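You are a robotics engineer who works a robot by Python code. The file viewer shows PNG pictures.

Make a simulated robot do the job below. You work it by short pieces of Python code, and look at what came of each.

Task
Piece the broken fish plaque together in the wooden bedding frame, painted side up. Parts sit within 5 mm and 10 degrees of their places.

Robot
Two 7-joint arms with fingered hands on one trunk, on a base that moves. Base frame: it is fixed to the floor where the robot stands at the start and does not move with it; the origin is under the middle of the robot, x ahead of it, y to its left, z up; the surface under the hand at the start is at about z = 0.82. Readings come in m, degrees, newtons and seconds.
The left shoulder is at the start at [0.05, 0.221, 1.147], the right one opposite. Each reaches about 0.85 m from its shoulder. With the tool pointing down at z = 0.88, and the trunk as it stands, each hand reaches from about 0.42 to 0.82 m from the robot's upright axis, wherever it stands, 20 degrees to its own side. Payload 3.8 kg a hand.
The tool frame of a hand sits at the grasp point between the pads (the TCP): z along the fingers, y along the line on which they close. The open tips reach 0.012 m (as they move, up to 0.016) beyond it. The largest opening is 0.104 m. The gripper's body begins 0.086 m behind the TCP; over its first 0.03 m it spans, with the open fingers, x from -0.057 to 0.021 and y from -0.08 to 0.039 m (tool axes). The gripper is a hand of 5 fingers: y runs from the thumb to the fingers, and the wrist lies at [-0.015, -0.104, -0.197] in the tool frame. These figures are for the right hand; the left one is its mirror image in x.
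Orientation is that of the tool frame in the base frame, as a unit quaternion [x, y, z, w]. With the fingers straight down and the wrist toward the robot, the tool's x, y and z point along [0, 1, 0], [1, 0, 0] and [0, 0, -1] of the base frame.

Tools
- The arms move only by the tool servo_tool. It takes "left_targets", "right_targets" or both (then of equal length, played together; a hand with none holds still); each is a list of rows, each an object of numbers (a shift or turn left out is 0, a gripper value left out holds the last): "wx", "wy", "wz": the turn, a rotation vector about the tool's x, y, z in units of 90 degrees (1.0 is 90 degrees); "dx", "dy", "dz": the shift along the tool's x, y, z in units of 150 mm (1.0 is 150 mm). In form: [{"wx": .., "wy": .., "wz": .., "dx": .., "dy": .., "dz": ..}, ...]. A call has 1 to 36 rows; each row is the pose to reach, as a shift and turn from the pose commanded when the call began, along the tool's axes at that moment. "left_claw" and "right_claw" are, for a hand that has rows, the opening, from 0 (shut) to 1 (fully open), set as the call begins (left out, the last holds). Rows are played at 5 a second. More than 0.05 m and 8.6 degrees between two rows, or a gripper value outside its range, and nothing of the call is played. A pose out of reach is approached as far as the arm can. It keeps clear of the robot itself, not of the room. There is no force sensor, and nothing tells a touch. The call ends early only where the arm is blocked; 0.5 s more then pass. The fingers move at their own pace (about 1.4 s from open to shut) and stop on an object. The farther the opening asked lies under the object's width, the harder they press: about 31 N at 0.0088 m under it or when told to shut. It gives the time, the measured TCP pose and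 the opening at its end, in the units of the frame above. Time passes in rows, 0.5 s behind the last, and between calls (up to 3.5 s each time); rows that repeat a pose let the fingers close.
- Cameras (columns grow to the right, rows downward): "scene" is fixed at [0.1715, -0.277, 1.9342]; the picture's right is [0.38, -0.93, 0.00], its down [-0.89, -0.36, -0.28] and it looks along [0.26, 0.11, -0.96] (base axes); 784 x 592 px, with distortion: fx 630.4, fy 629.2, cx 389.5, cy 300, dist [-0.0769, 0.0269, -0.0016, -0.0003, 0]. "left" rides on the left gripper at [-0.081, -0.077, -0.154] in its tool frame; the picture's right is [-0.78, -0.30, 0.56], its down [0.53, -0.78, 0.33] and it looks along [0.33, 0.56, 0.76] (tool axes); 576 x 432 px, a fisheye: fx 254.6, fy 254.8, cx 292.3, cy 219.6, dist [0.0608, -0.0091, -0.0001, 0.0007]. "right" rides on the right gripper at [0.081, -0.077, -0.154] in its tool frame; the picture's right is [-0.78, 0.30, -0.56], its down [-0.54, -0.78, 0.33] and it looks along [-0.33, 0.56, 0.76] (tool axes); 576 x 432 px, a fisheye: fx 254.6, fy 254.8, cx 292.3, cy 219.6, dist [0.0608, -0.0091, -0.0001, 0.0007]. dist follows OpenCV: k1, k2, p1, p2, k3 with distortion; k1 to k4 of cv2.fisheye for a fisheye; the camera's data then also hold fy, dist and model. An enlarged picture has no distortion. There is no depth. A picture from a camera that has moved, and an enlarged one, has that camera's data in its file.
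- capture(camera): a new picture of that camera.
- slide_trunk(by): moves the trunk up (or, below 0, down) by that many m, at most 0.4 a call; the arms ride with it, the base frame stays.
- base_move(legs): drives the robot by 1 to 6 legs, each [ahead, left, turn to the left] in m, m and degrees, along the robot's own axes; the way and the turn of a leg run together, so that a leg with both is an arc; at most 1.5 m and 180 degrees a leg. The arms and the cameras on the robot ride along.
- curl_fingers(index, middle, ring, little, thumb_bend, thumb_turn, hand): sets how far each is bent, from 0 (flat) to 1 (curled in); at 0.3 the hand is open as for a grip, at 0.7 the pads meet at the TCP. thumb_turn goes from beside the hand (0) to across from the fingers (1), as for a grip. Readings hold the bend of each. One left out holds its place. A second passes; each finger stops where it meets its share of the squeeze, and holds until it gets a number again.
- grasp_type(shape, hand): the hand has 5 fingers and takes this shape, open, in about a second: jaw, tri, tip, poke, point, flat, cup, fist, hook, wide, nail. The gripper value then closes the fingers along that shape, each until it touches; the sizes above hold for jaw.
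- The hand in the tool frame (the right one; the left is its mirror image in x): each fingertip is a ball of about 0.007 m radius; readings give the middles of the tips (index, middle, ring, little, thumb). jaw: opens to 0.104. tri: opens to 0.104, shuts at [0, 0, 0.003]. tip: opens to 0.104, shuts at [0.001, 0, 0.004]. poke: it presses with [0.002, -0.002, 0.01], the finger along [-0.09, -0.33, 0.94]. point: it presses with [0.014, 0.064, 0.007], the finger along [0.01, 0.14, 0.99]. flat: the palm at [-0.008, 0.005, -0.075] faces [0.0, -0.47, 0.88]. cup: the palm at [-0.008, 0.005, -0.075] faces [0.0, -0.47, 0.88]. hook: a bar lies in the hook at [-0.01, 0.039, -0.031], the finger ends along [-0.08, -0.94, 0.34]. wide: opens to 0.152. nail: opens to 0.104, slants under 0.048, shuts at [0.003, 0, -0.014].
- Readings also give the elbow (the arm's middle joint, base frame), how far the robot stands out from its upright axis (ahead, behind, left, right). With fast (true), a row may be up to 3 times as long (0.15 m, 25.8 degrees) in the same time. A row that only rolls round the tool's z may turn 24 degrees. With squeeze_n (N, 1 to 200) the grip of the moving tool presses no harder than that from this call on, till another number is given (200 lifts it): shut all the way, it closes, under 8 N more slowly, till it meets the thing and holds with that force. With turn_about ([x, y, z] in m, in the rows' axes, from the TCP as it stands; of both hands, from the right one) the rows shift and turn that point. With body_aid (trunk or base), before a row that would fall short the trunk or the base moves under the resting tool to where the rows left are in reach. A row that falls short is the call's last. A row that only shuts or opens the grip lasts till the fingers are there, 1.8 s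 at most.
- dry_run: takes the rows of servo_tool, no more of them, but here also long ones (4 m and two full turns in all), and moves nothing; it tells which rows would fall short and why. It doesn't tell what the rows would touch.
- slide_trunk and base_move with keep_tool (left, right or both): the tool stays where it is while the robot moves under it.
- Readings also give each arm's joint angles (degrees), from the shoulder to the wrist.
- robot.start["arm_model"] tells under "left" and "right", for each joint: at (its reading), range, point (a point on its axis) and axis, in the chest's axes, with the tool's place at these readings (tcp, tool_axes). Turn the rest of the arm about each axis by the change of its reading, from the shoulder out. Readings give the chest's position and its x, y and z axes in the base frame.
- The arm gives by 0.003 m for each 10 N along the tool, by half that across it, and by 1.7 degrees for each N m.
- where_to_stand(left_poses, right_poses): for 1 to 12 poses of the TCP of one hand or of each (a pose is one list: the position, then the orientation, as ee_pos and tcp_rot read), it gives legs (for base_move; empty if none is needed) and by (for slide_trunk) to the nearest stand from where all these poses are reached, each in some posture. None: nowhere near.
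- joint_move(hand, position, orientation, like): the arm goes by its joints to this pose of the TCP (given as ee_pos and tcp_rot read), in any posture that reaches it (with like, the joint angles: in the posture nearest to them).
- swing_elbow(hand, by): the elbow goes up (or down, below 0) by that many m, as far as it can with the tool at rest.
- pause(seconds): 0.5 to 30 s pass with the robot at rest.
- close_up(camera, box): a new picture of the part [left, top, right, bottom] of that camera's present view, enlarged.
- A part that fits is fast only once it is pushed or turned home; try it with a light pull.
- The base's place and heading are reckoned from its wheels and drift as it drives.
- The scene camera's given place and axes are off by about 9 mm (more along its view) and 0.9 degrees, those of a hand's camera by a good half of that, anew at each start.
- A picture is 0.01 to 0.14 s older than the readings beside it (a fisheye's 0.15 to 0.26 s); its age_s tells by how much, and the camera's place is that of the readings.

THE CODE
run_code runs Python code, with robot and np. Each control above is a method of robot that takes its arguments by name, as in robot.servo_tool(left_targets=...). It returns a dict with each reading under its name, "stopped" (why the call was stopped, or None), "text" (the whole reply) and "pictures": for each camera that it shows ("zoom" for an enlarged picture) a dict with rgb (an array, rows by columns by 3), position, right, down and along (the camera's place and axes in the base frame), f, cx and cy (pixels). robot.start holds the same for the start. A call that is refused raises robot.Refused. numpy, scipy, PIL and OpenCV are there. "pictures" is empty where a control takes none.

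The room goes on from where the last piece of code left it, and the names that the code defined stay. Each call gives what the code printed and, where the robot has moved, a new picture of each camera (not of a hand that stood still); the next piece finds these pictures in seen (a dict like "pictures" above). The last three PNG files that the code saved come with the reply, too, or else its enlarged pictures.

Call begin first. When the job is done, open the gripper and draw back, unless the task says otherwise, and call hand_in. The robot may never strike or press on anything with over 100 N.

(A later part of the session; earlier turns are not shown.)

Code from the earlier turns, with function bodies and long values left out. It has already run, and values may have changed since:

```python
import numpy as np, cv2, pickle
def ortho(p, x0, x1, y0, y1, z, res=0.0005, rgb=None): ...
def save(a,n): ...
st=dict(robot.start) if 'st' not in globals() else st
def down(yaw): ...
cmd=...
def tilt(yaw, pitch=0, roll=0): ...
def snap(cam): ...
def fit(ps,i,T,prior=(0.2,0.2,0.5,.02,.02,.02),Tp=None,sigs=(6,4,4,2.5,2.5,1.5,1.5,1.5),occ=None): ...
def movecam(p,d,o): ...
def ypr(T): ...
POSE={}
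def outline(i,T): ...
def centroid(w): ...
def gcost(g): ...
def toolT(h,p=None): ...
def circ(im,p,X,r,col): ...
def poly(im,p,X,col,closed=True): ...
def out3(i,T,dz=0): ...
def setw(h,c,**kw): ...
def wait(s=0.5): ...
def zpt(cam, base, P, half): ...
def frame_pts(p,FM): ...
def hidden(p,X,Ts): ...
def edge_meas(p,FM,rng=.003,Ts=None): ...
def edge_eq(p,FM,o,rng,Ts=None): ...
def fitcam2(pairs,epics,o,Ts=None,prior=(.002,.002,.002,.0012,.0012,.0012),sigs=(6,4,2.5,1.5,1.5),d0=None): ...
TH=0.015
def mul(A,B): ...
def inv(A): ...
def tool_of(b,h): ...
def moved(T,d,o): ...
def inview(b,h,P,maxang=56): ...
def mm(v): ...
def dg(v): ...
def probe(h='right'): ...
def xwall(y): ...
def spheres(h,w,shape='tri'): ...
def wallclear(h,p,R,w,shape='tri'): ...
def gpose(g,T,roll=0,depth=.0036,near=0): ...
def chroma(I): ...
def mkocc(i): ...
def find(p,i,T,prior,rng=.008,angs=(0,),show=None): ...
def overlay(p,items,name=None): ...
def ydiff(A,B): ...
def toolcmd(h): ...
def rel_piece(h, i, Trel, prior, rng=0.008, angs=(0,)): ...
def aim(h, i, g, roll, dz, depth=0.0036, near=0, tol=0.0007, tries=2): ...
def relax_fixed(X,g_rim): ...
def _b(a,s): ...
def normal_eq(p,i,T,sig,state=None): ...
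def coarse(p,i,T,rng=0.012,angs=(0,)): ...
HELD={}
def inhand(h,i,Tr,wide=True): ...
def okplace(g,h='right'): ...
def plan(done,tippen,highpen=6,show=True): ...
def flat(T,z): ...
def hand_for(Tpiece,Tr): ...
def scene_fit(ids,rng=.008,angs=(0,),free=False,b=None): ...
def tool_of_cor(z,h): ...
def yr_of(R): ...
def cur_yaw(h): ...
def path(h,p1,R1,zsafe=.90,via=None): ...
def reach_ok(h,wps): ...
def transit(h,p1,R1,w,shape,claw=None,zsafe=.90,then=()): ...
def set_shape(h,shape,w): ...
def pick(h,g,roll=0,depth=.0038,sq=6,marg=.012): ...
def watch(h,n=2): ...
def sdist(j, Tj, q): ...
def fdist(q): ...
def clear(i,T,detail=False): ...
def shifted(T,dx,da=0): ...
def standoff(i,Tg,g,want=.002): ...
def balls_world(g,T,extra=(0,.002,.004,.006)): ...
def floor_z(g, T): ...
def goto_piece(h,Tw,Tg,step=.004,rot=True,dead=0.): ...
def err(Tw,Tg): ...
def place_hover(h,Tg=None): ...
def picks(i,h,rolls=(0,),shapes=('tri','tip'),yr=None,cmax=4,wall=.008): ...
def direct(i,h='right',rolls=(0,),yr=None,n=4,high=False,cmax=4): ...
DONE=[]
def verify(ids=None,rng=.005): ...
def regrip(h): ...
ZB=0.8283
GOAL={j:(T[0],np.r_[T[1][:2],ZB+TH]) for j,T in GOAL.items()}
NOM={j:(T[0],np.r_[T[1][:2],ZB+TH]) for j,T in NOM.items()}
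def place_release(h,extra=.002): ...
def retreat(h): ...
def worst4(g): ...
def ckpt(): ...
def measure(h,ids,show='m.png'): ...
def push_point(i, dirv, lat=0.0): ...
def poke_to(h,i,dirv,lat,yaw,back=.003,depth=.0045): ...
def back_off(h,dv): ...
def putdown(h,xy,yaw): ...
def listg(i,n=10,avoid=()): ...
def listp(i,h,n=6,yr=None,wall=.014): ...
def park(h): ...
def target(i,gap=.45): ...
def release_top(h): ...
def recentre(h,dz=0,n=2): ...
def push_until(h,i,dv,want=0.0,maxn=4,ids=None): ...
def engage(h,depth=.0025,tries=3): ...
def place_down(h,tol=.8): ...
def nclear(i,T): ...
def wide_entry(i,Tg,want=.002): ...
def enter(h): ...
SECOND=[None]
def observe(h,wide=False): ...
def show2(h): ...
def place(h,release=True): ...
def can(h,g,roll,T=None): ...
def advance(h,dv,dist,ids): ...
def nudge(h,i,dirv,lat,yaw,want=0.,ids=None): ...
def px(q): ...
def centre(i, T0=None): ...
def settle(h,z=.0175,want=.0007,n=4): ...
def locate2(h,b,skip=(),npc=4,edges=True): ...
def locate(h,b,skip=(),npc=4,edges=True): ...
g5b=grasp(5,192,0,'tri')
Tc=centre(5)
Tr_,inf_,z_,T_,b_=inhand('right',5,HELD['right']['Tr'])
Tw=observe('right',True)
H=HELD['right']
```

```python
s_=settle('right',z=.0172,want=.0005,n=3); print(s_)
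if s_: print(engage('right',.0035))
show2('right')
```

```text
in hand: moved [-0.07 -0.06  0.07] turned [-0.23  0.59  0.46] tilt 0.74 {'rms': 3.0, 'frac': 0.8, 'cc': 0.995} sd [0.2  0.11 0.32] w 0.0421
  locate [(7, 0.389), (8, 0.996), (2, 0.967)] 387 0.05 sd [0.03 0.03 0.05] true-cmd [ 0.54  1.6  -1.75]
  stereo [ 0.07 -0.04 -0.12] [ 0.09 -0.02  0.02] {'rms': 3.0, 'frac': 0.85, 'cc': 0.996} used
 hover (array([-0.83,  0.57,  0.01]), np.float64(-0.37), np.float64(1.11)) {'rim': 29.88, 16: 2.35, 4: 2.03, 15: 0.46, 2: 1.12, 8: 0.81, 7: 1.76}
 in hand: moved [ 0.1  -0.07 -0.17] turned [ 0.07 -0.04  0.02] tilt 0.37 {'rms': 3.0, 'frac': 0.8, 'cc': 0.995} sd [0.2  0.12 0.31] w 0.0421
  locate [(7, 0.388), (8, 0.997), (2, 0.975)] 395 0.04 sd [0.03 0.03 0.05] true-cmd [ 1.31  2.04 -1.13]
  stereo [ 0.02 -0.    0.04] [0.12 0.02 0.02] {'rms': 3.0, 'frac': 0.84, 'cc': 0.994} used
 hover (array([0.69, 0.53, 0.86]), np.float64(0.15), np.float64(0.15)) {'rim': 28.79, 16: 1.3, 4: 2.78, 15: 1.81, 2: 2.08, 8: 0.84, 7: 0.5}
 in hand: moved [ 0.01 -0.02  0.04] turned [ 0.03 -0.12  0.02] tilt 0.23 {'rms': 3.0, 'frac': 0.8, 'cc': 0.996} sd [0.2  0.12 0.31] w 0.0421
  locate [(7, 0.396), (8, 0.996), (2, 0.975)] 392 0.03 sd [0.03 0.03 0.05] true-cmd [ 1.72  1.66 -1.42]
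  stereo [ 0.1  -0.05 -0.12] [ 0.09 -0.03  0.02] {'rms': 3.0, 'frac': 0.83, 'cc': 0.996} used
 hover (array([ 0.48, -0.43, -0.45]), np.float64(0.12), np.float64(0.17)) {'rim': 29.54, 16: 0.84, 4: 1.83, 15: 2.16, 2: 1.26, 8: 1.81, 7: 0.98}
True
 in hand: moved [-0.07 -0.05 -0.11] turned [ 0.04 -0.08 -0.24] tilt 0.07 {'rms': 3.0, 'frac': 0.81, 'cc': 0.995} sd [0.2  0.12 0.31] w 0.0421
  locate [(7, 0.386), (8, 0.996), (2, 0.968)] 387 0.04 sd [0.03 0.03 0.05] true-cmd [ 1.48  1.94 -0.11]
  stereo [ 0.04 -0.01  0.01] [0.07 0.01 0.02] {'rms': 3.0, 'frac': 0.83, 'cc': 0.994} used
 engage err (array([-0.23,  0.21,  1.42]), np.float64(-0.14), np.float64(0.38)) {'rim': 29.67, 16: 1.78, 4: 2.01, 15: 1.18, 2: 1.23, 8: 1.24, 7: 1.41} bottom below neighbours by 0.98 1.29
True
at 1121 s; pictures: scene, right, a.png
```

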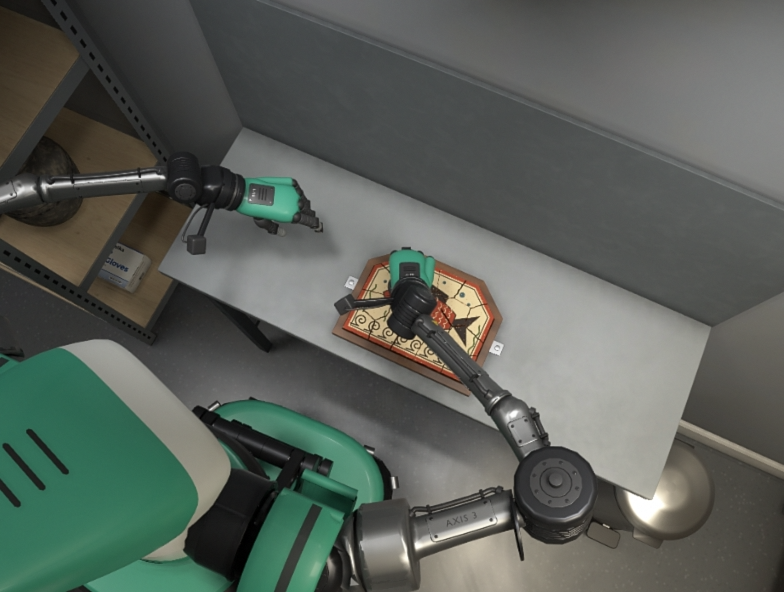

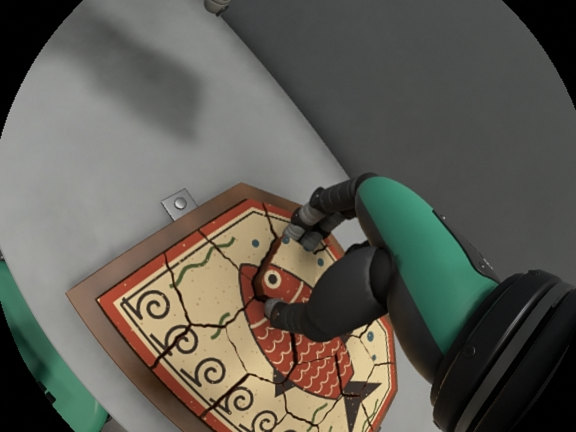

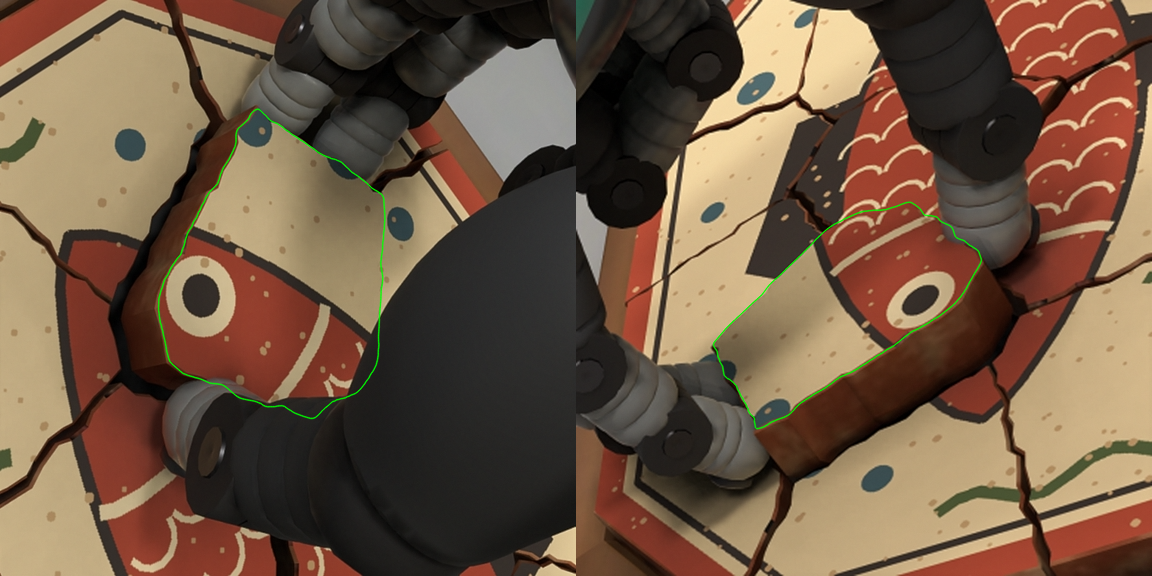

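```python
H=HELD['right']; Tf=(H['Tg'][0],np.r_[H['Tg'][1][:2],H['Tw'][1][2]-.0012])
goto_piece('right',H['Tw'],Tf,step=.002); Tw=observe('right',True); low=out3(5,Tw,-TH)[:,2]
print(err(Tw,Tf),clear(5,Tw,True),mm(ZB+TH-low.max()),'release top',mm(release_top('right')-ZB-TH),'now',mm(Tw[1][2]-ZB-TH)); show2('right')
print(st['right_fingertips'])
```

```text
in hand: moved [ 0.03 -0.04 -0.01] turned [-0.   -0.06  0.  ] tilt 0.4 {'rms': 3.0, 'frac': 0.8, 'cc': 0.994} sd [0.2  0.11 0.31] w 0.0421
  locate [(7, 0.322), (8, 0.996), (2, 0.965)] 386 0.03 sd [0.03 0.03 0.05] true-cmd [1.4  0.56 0.05]
  stereo [ 0.09 -0.04 -0.13] [ 0.07 -0.    0.03] {'rms': 3.0, 'frac': 0.83, 'cc': 0.996} used
(array([-0.02, -1.43,  0.04]), np.float64(0.38), np.float64(0.46)) {'rim': 30.59, 16: 0.31, 4: 0.76, 15: 2.23, 2: 0.31, 8: 2.67, 7: 1.77} 2.09 release top 12.41 now 12.69
[[0.0079, 0.0281, 0.0041], [-0.009, 0.028, 0.0034], [-0.0252, -0.0041, -0.0656], [-0.037, -0.0059, -0.0701], [-0.0006, -0.0306, 0.0027]]
at 1122 s; pictures: scene, a.png
```

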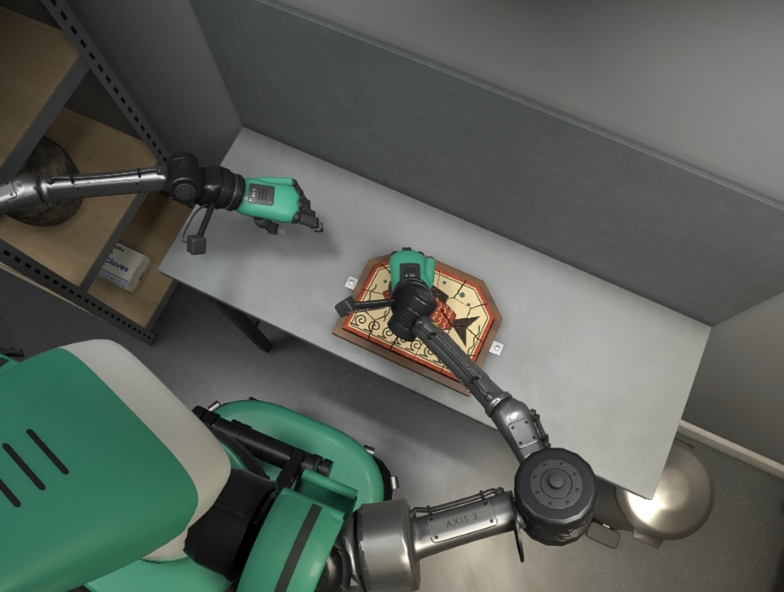

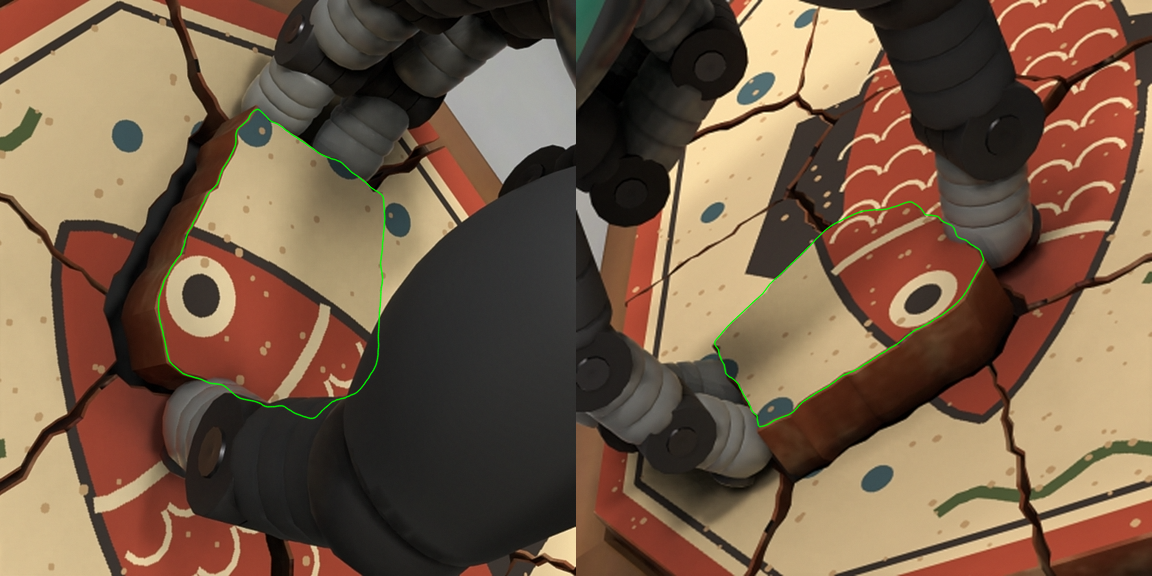

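```python
H=HELD['right']; Tf=(H['Tg'][0],np.r_[H['Tg'][1][:2]+[0,-.0006],H['Tw'][1][2]-.0008])
goto_piece('right',H['Tw'],Tf,step=.002); Tw=observe('right',True); low=out3(5,Tw,-TH)[:,2]
print(err(Tw,Tf),clear(5,Tw,True),mm(ZB+TH-low.max()))
if ZB+TH-low.max()>.0018 and clear(5,Tw)>-.0002:
    print(place_release('right')); ckpt()
```

```text
in hand: moved [ 0.04 -0.06 -0.17] turned [ 0.05 -0.01 -0.12] tilt 0.45 {'rms': 3.0, 'frac': 0.79, 'cc': 0.994} sd [0.2  0.12 0.31] w 0.0421
  locate [(7, 0.356), (8, 0.996), (2, 0.966)] 380 0.04 sd [0.03 0.03 0.05] true-cmd [1.98 1.26 0.27]
  stereo [ 0.11 -0.06 -0.2 ] [ 0.03 -0.06  0.01] {'rms': 3.0, 'frac': 0.83, 'cc': 0.996} used
(array([0.61, 0.66, 0.2 ]), np.float64(0.03), np.float64(0.17)) {'rim': 29.12, 16: 1.03, 4: 2.32, 15: 1.96, 2: 1.69, 8: 1.34, 7: 0.71} 2.84
 grip now th -167.9 s 1.1 [0, -5, 1] w 48.03 open to 51.1
 opened to 0.0569 of 0.048
 released: off target (array([-0.72,  1.35, -0.02]), np.float64(0.31), np.float64(0.03)) {'rms': 3.0, 'frac': 0.91, 'cc': 0.996} {'rim': 29.42, 16: 2.89, 4: 2.82, 15: 0.25, 2: 1.71, 8: -0.11, 7: 1.38}
True
at 1127 s; pictures: scene, right, put.png
```

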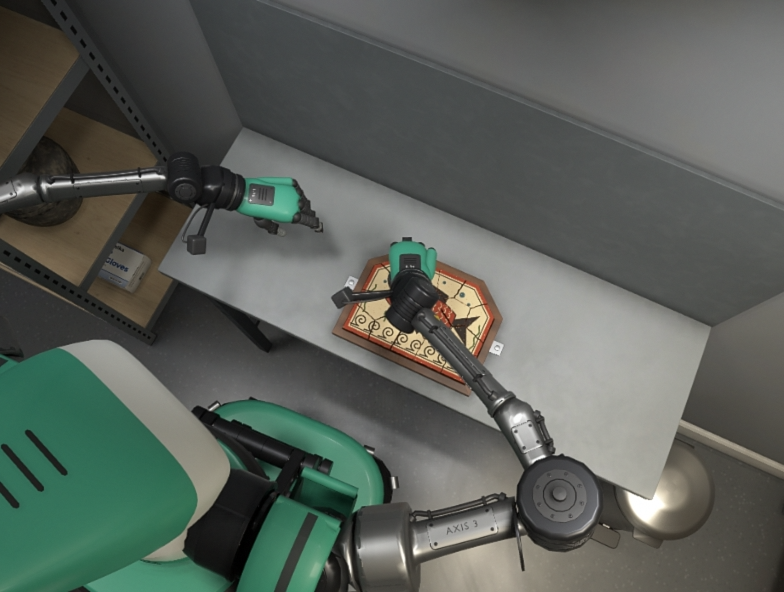

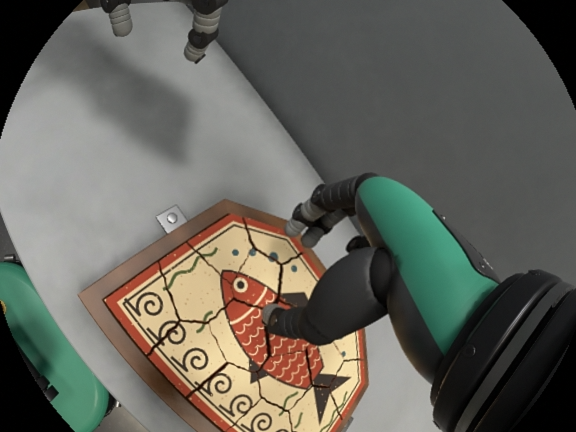

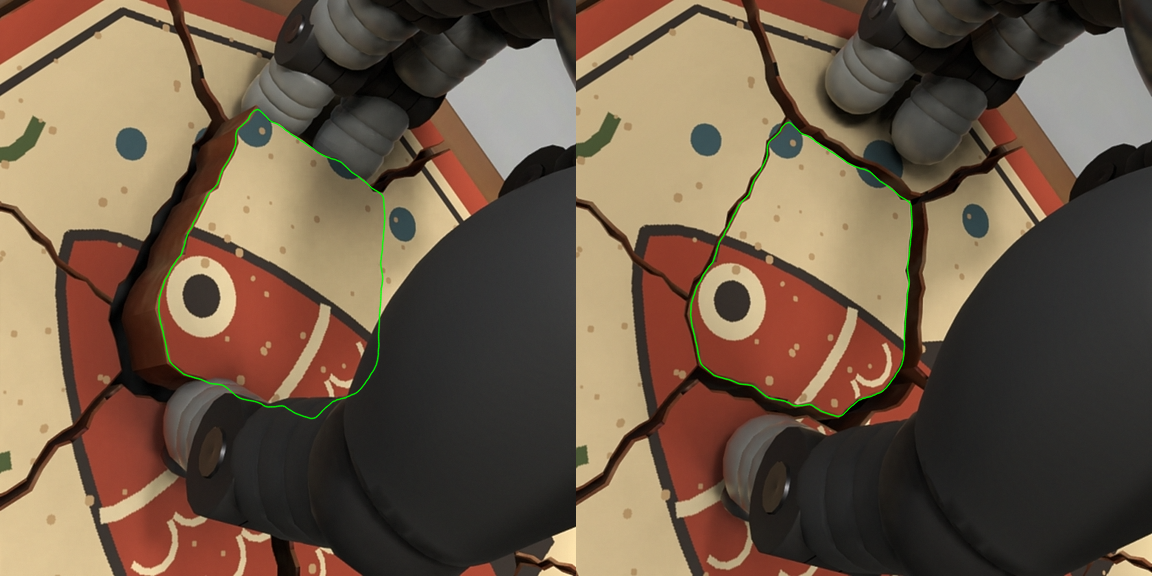

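```python
SECOND[0]=None
park('right'); park('left'); wait(2)
r=verify(sorted(DONE)); ckpt()
print(len(set(DONE)))
for j in sorted(DONE):
    dvec=(POSE[j][1]-NOM[j][1])[:2]; dmax=np.linalg.norm(outline(j,POSE[j])-outline(j,NOM[j]),axis=1).max()
    print(j,'off nominal',mm(dvec),round(np.linalg.norm(dvec)*1e3,2),'mm',round(ydiff(POSE[j],NOM[j]),2),'deg; worst edge point',round(dmax*1e3,2))
res=.0003
z=zpt('scene',snap('scene'),np.array([.46,-.225,.8433]),.17)
save(ortho(z,.345,.585,-.385,-.065,.8433,res),'final.png')
```

```text
scene 0 moved [ 0. -0.] -0.0 off goal [0.42 0.21] -0.45 0.998 0.93
  scene 1 moved [0. 0.] -0.0 off goal [ 0.11 -0.29] -0.15 0.999 0.94
  scene 2 moved [0.05 0.05] -0.03 off goal [-1.23  0.76] 0.08 0.998 0.95
  scene 3 moved [-0.  0.] -0.0 off goal [ 0.03 -0.57] 0.29 0.999 0.95
  scene 4 moved [0. 0.] -0.0 off goal [-0.23 -1.57] 0.57 0.998 0.97
  scene 5 moved [-0.03  0.28] 0.11 off goal [-1.08  1.34] -0.05 0.997 0.93
  scene 6 moved [-0.01  0.02] 0.0 off goal [ 1.8  -0.02] -0.41 0.998 0.95
  scene 7 moved [0.01 0.  ] -0.01 off goal [-0.12 -0.06] 0.68 0.998 0.95
  scene 8 moved [-0.05  0.25] 0.21 off goal [-1.16  0.32] -0.36 0.999 0.96
  scene 9 moved [ 0. -0.] 0.0 off goal [-0.31  0.6 ] -0.11 0.999 0.99
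  scene 10 moved [0. 0.] -0.0 off goal [0.71 0.96] 0.14 0.999 0.99
  scene 11 moved [ 0. -0.] -0.0 off goal [ 0.7  -0.29] 0.06 0.999 0.98
  scene 12 moved [-0.05  0.01] -0.15 off goal [-0.42 -0.01] 0.02 0.999 0.99
  scene 13 moved [-0.  0.] 0.0 off goal [ 0.18 -1.12] -0.0 0.999 0.98
  scene 14 moved [ 0. -0.] 0.0 off goal [0.14 0.03] -0.31 0.999 0.98
  scene 15 moved [-0.  0.] -0.0 off goal [-0.52  0.34] 0.5 0.999 0.98
  scene 16 moved [-0. -0.] 0.0 off goal [ 0.15 -0.5 ] -0.1 0.999 0.98
  scene 17 moved [ 0. -0.] -0.0 off goal [ 0.07 -0.26] 0.55 0.998 0.98
18
0 off nominal [-0.07 -0.91] 0.91 mm -0.49 deg; worst edge point 1.15
1 off nominal [-1.03 -0.86] 1.34 mm -0.12 deg; worst edge point 1.4
2 off nominal [-1.64  1.14] 2.0 mm 0.08 deg; worst edge point 2.04
3 off nominal [-1.24 -1.75] 2.15 mm 0.36 deg; worst edge point 2.35
4 off nominal [ 0.15 -1.56] 1.57 mm 0.66 deg; worst edge point 1.92
5 off nominal [-0.71  1.95] 2.08 mm -0.08 deg; worst edge point 2.11
6 off nominal [ 2.13 -0.62] 2.22 mm -0.53 deg; worst edge point 2.49
7 off nominal [0.99 0.87] 1.32 mm 1.13 deg; worst edge point 2.02
8 off nominal [-0.78  1.57] 1.76 mm -0.42 deg; worst edge point 1.98
9 off nominal [-1.39  2.03] 2.46 mm -0.37 deg; worst edge point 2.67
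10 off nominal [1.87 0.62] 1.97 mm 0.12 deg; worst edge point 2.03
11 off nominal [ 1.7  -1.25] 2.11 mm -0.24 deg; worst edge point 2.23
12 off nominal [-1.55  0.77] 1.73 mm -0.04 deg; worst edge point 1.75
13 off nominal [-0.99 -1.02] 1.43 mm 0.01 deg; worst edge point 1.43
14 off nominal [ 0.43 -1.23] 1.31 mm -0.49 deg; worst edge point 1.59
15 off nominal [-0.87  1.49] 1.73 mm 0.4 deg; worst edge point 1.95
16 off nominal [ 1.31 -0.19] 1.32 mm -0.02 deg; worst edge point 1.33
17 off nominal [-0.35 -0.59] 0.69 mm 0.59 deg; worst edge point 0.97
at 1135 s; pictures: scene, right, left, final.png
```

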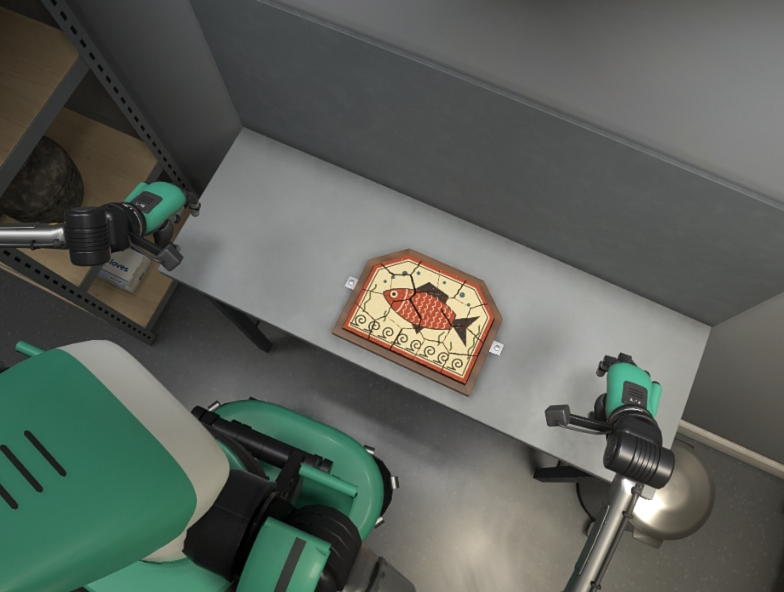

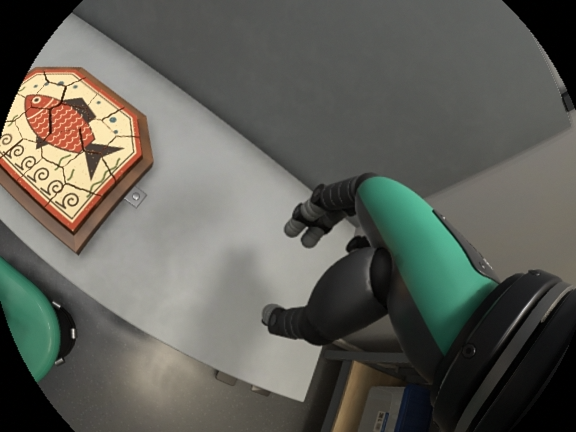

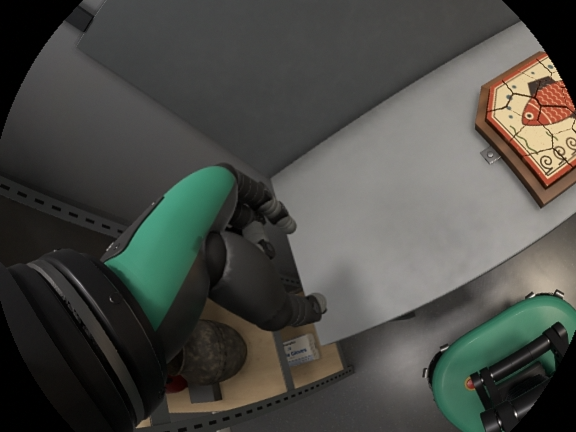

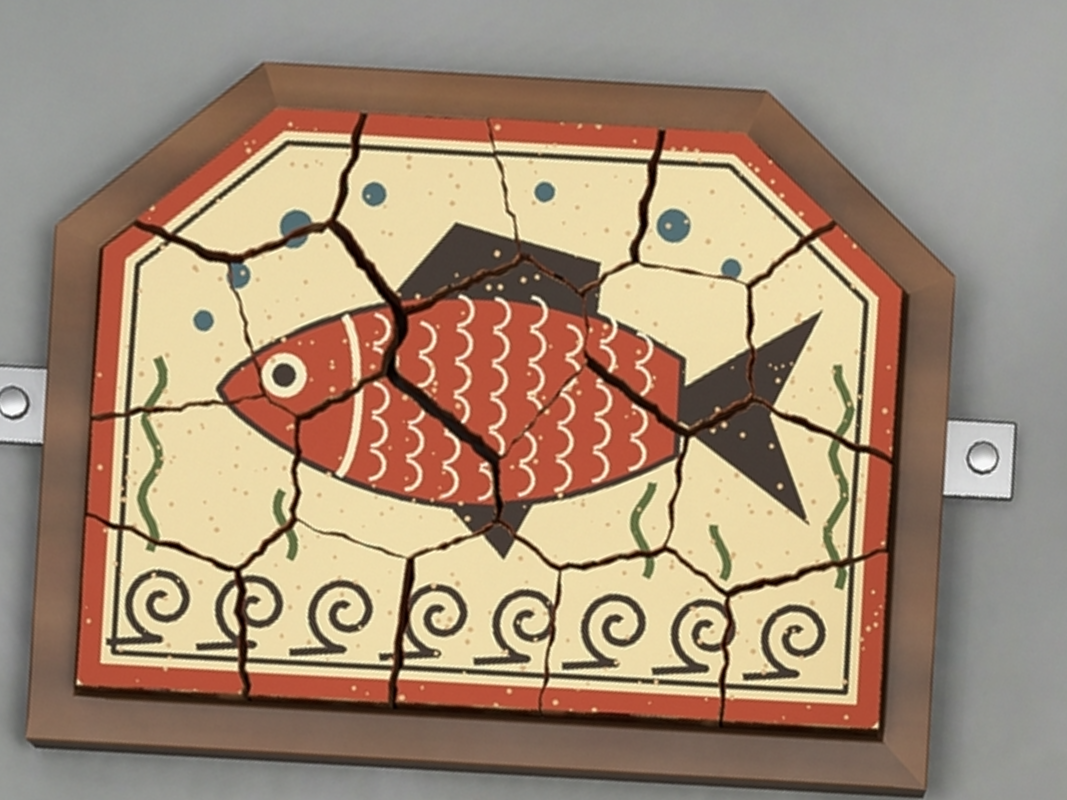

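```python
transit('right',np.array([0.42,-0.43,0.97]),down(35),.07,'tri',zsafe=.97); wait(1)
b=snap('right'); d,o,li=locate('right',b,npc=6); print(li)
bs=snap('scene')
for j in sorted(DONE):
    if not inview(b,'right',POSE[j][1]): print(j,'not in view'); continue
    z1=movecam(zpt('right',b,POSE[j][1],.045),d,o); z2=zpt('scene',bs,POSE[j][1],.05)
    T2,infs,sd=fit([z1,z2],j,POSE[j],(.05,.05,.05,.003,.003,.003),sigs=(4,2.5,2.5,1.5,1.5))
    print(j,'dz',mm(T2[1][2]-ZB-TH),'tilt',round(ypr(T2)[1],2),[q['cc'] for q in infs])
save(zpt('right',b,np.array([.46,-.225,.8433]),.17)['rgb'],'obl.png')
```

```text
{'pcs': [(3, 0.998), (14, 0.993), (0, 0.988), (6, 0.996), (1, 0.998), (11, 0.997)], 'ne': 100, 'nall': 100, 'mad': 0.05, 'sd': array([0.6826, 0.5177, 0.2699, 0.0758, 0.0878, 0.1442])}
0 dz -0.2 tilt 0.25 [0.997, 0.997]
1 dz 0.04 tilt 0.18 [0.998, 0.999]
2 dz -0.19 tilt 0.15 [0.984, 0.998]
3 dz 0.03 tilt 0.11 [0.998, 0.999]
4 dz -0.04 tilt 0.06 [0.994, 0.997]
5 dz -0.16 tilt 0.12 [0.992, 0.997]
6 dz -0.02 tilt 0.04 [0.996, 0.998]
7 dz -0.13 tilt 0.09 [0.998, 0.998]
8 dz -0.21 tilt 0.08 [0.998, 0.999]
9 dz -0.09 tilt 0.01 [0.995, 0.995]
10 dz 0.08 tilt 0.04 [0.999, 0.999]
11 dz -0.03 tilt 0.03 [0.998, 0.999]
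12 dz -0.07 tilt 0.15 [0.998, 0.999]
13 dz 0.0 tilt 0.12 [0.999, 0.999]
14 dz 0.02 tilt 0.21 [0.997, 0.998]
15 dz -0.27 tilt 0.06 [0.999, 0.999]
16 dz -0.15 tilt 0.05 [0.998, 0.999]
17 dz 0.17 tilt 0.16 [0.996, 0.997]
at 1138 s; pictures: scene, right, obl.png
```

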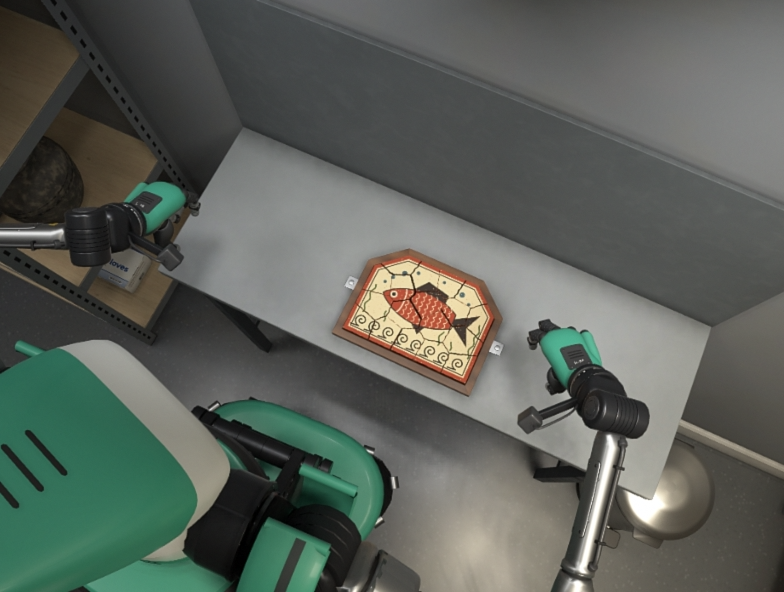

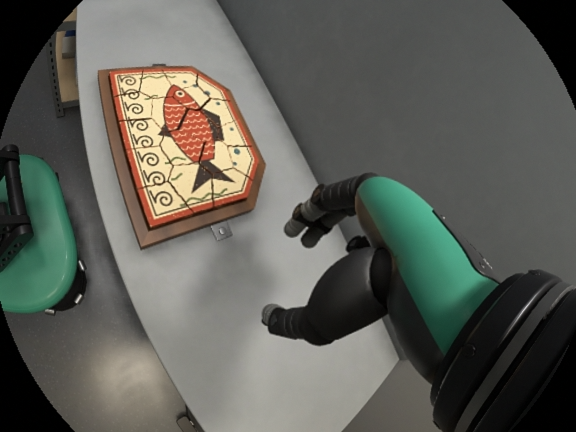

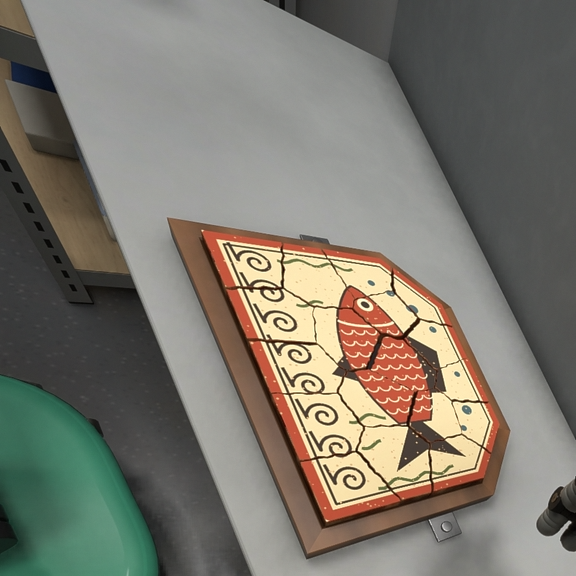

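```python
park('right')
setw('right',1.0); setw('left',1.0); wait(2)
print(st['right_gripper_width'],st['left_gripper_width'],cmd['right'][0],cmd['left'][0])
old={j:POSE[j][1].copy() for j in DONE}
r=scene_fit(sorted(DONE),.005,(0,))
print('largest change',max(round(np.linalg.norm(r[j][0][1]-old[j])*1e3,2) for j in DONE),'lowest match',min(r[j][1]['cc'] for j in DONE))
save(zpt('scene',snap('scene'),np.array([.46,-.225,.8433]),.17)['rgb'],'final.png')
```

```text
0.0977 0.0915 [ 0.4  -0.52  1.  ] [0.4  0.18 1.02]
largest change 0.0 lowest match 0.997
at 1174 s; pictures: scene, right, left, final.png
```

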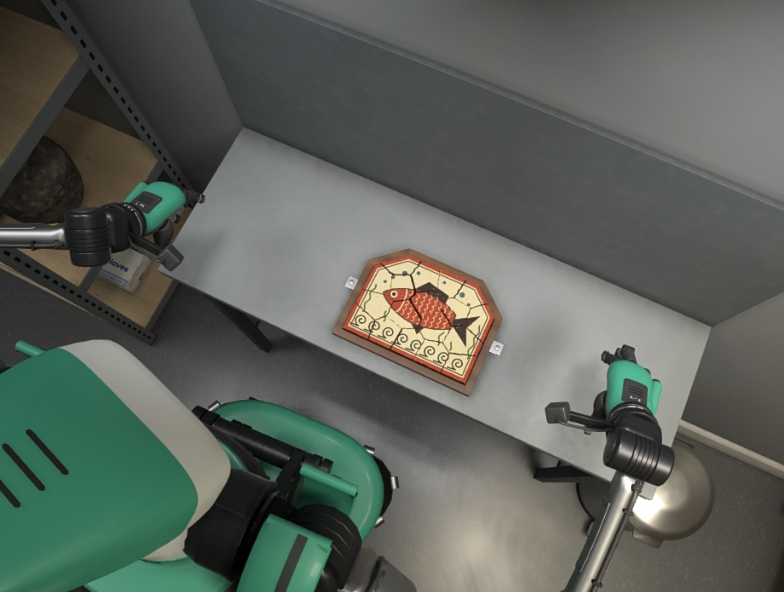

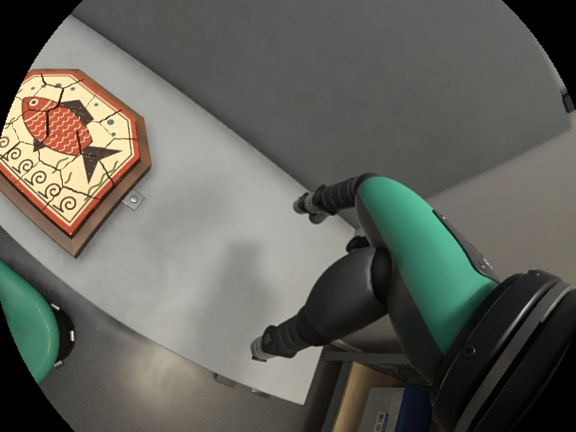

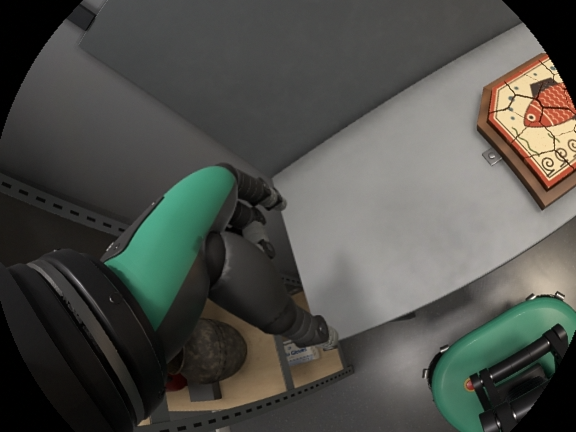

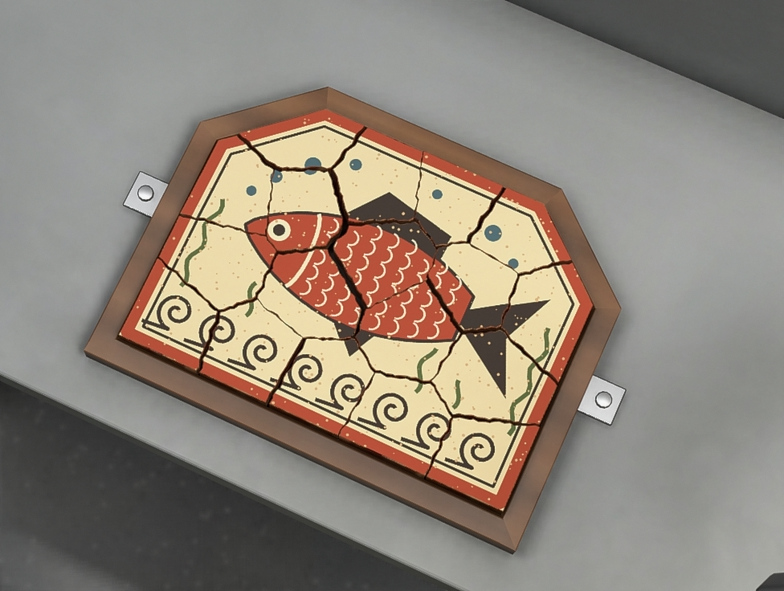

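Request:
hand_in()

```text
Handed in.
```

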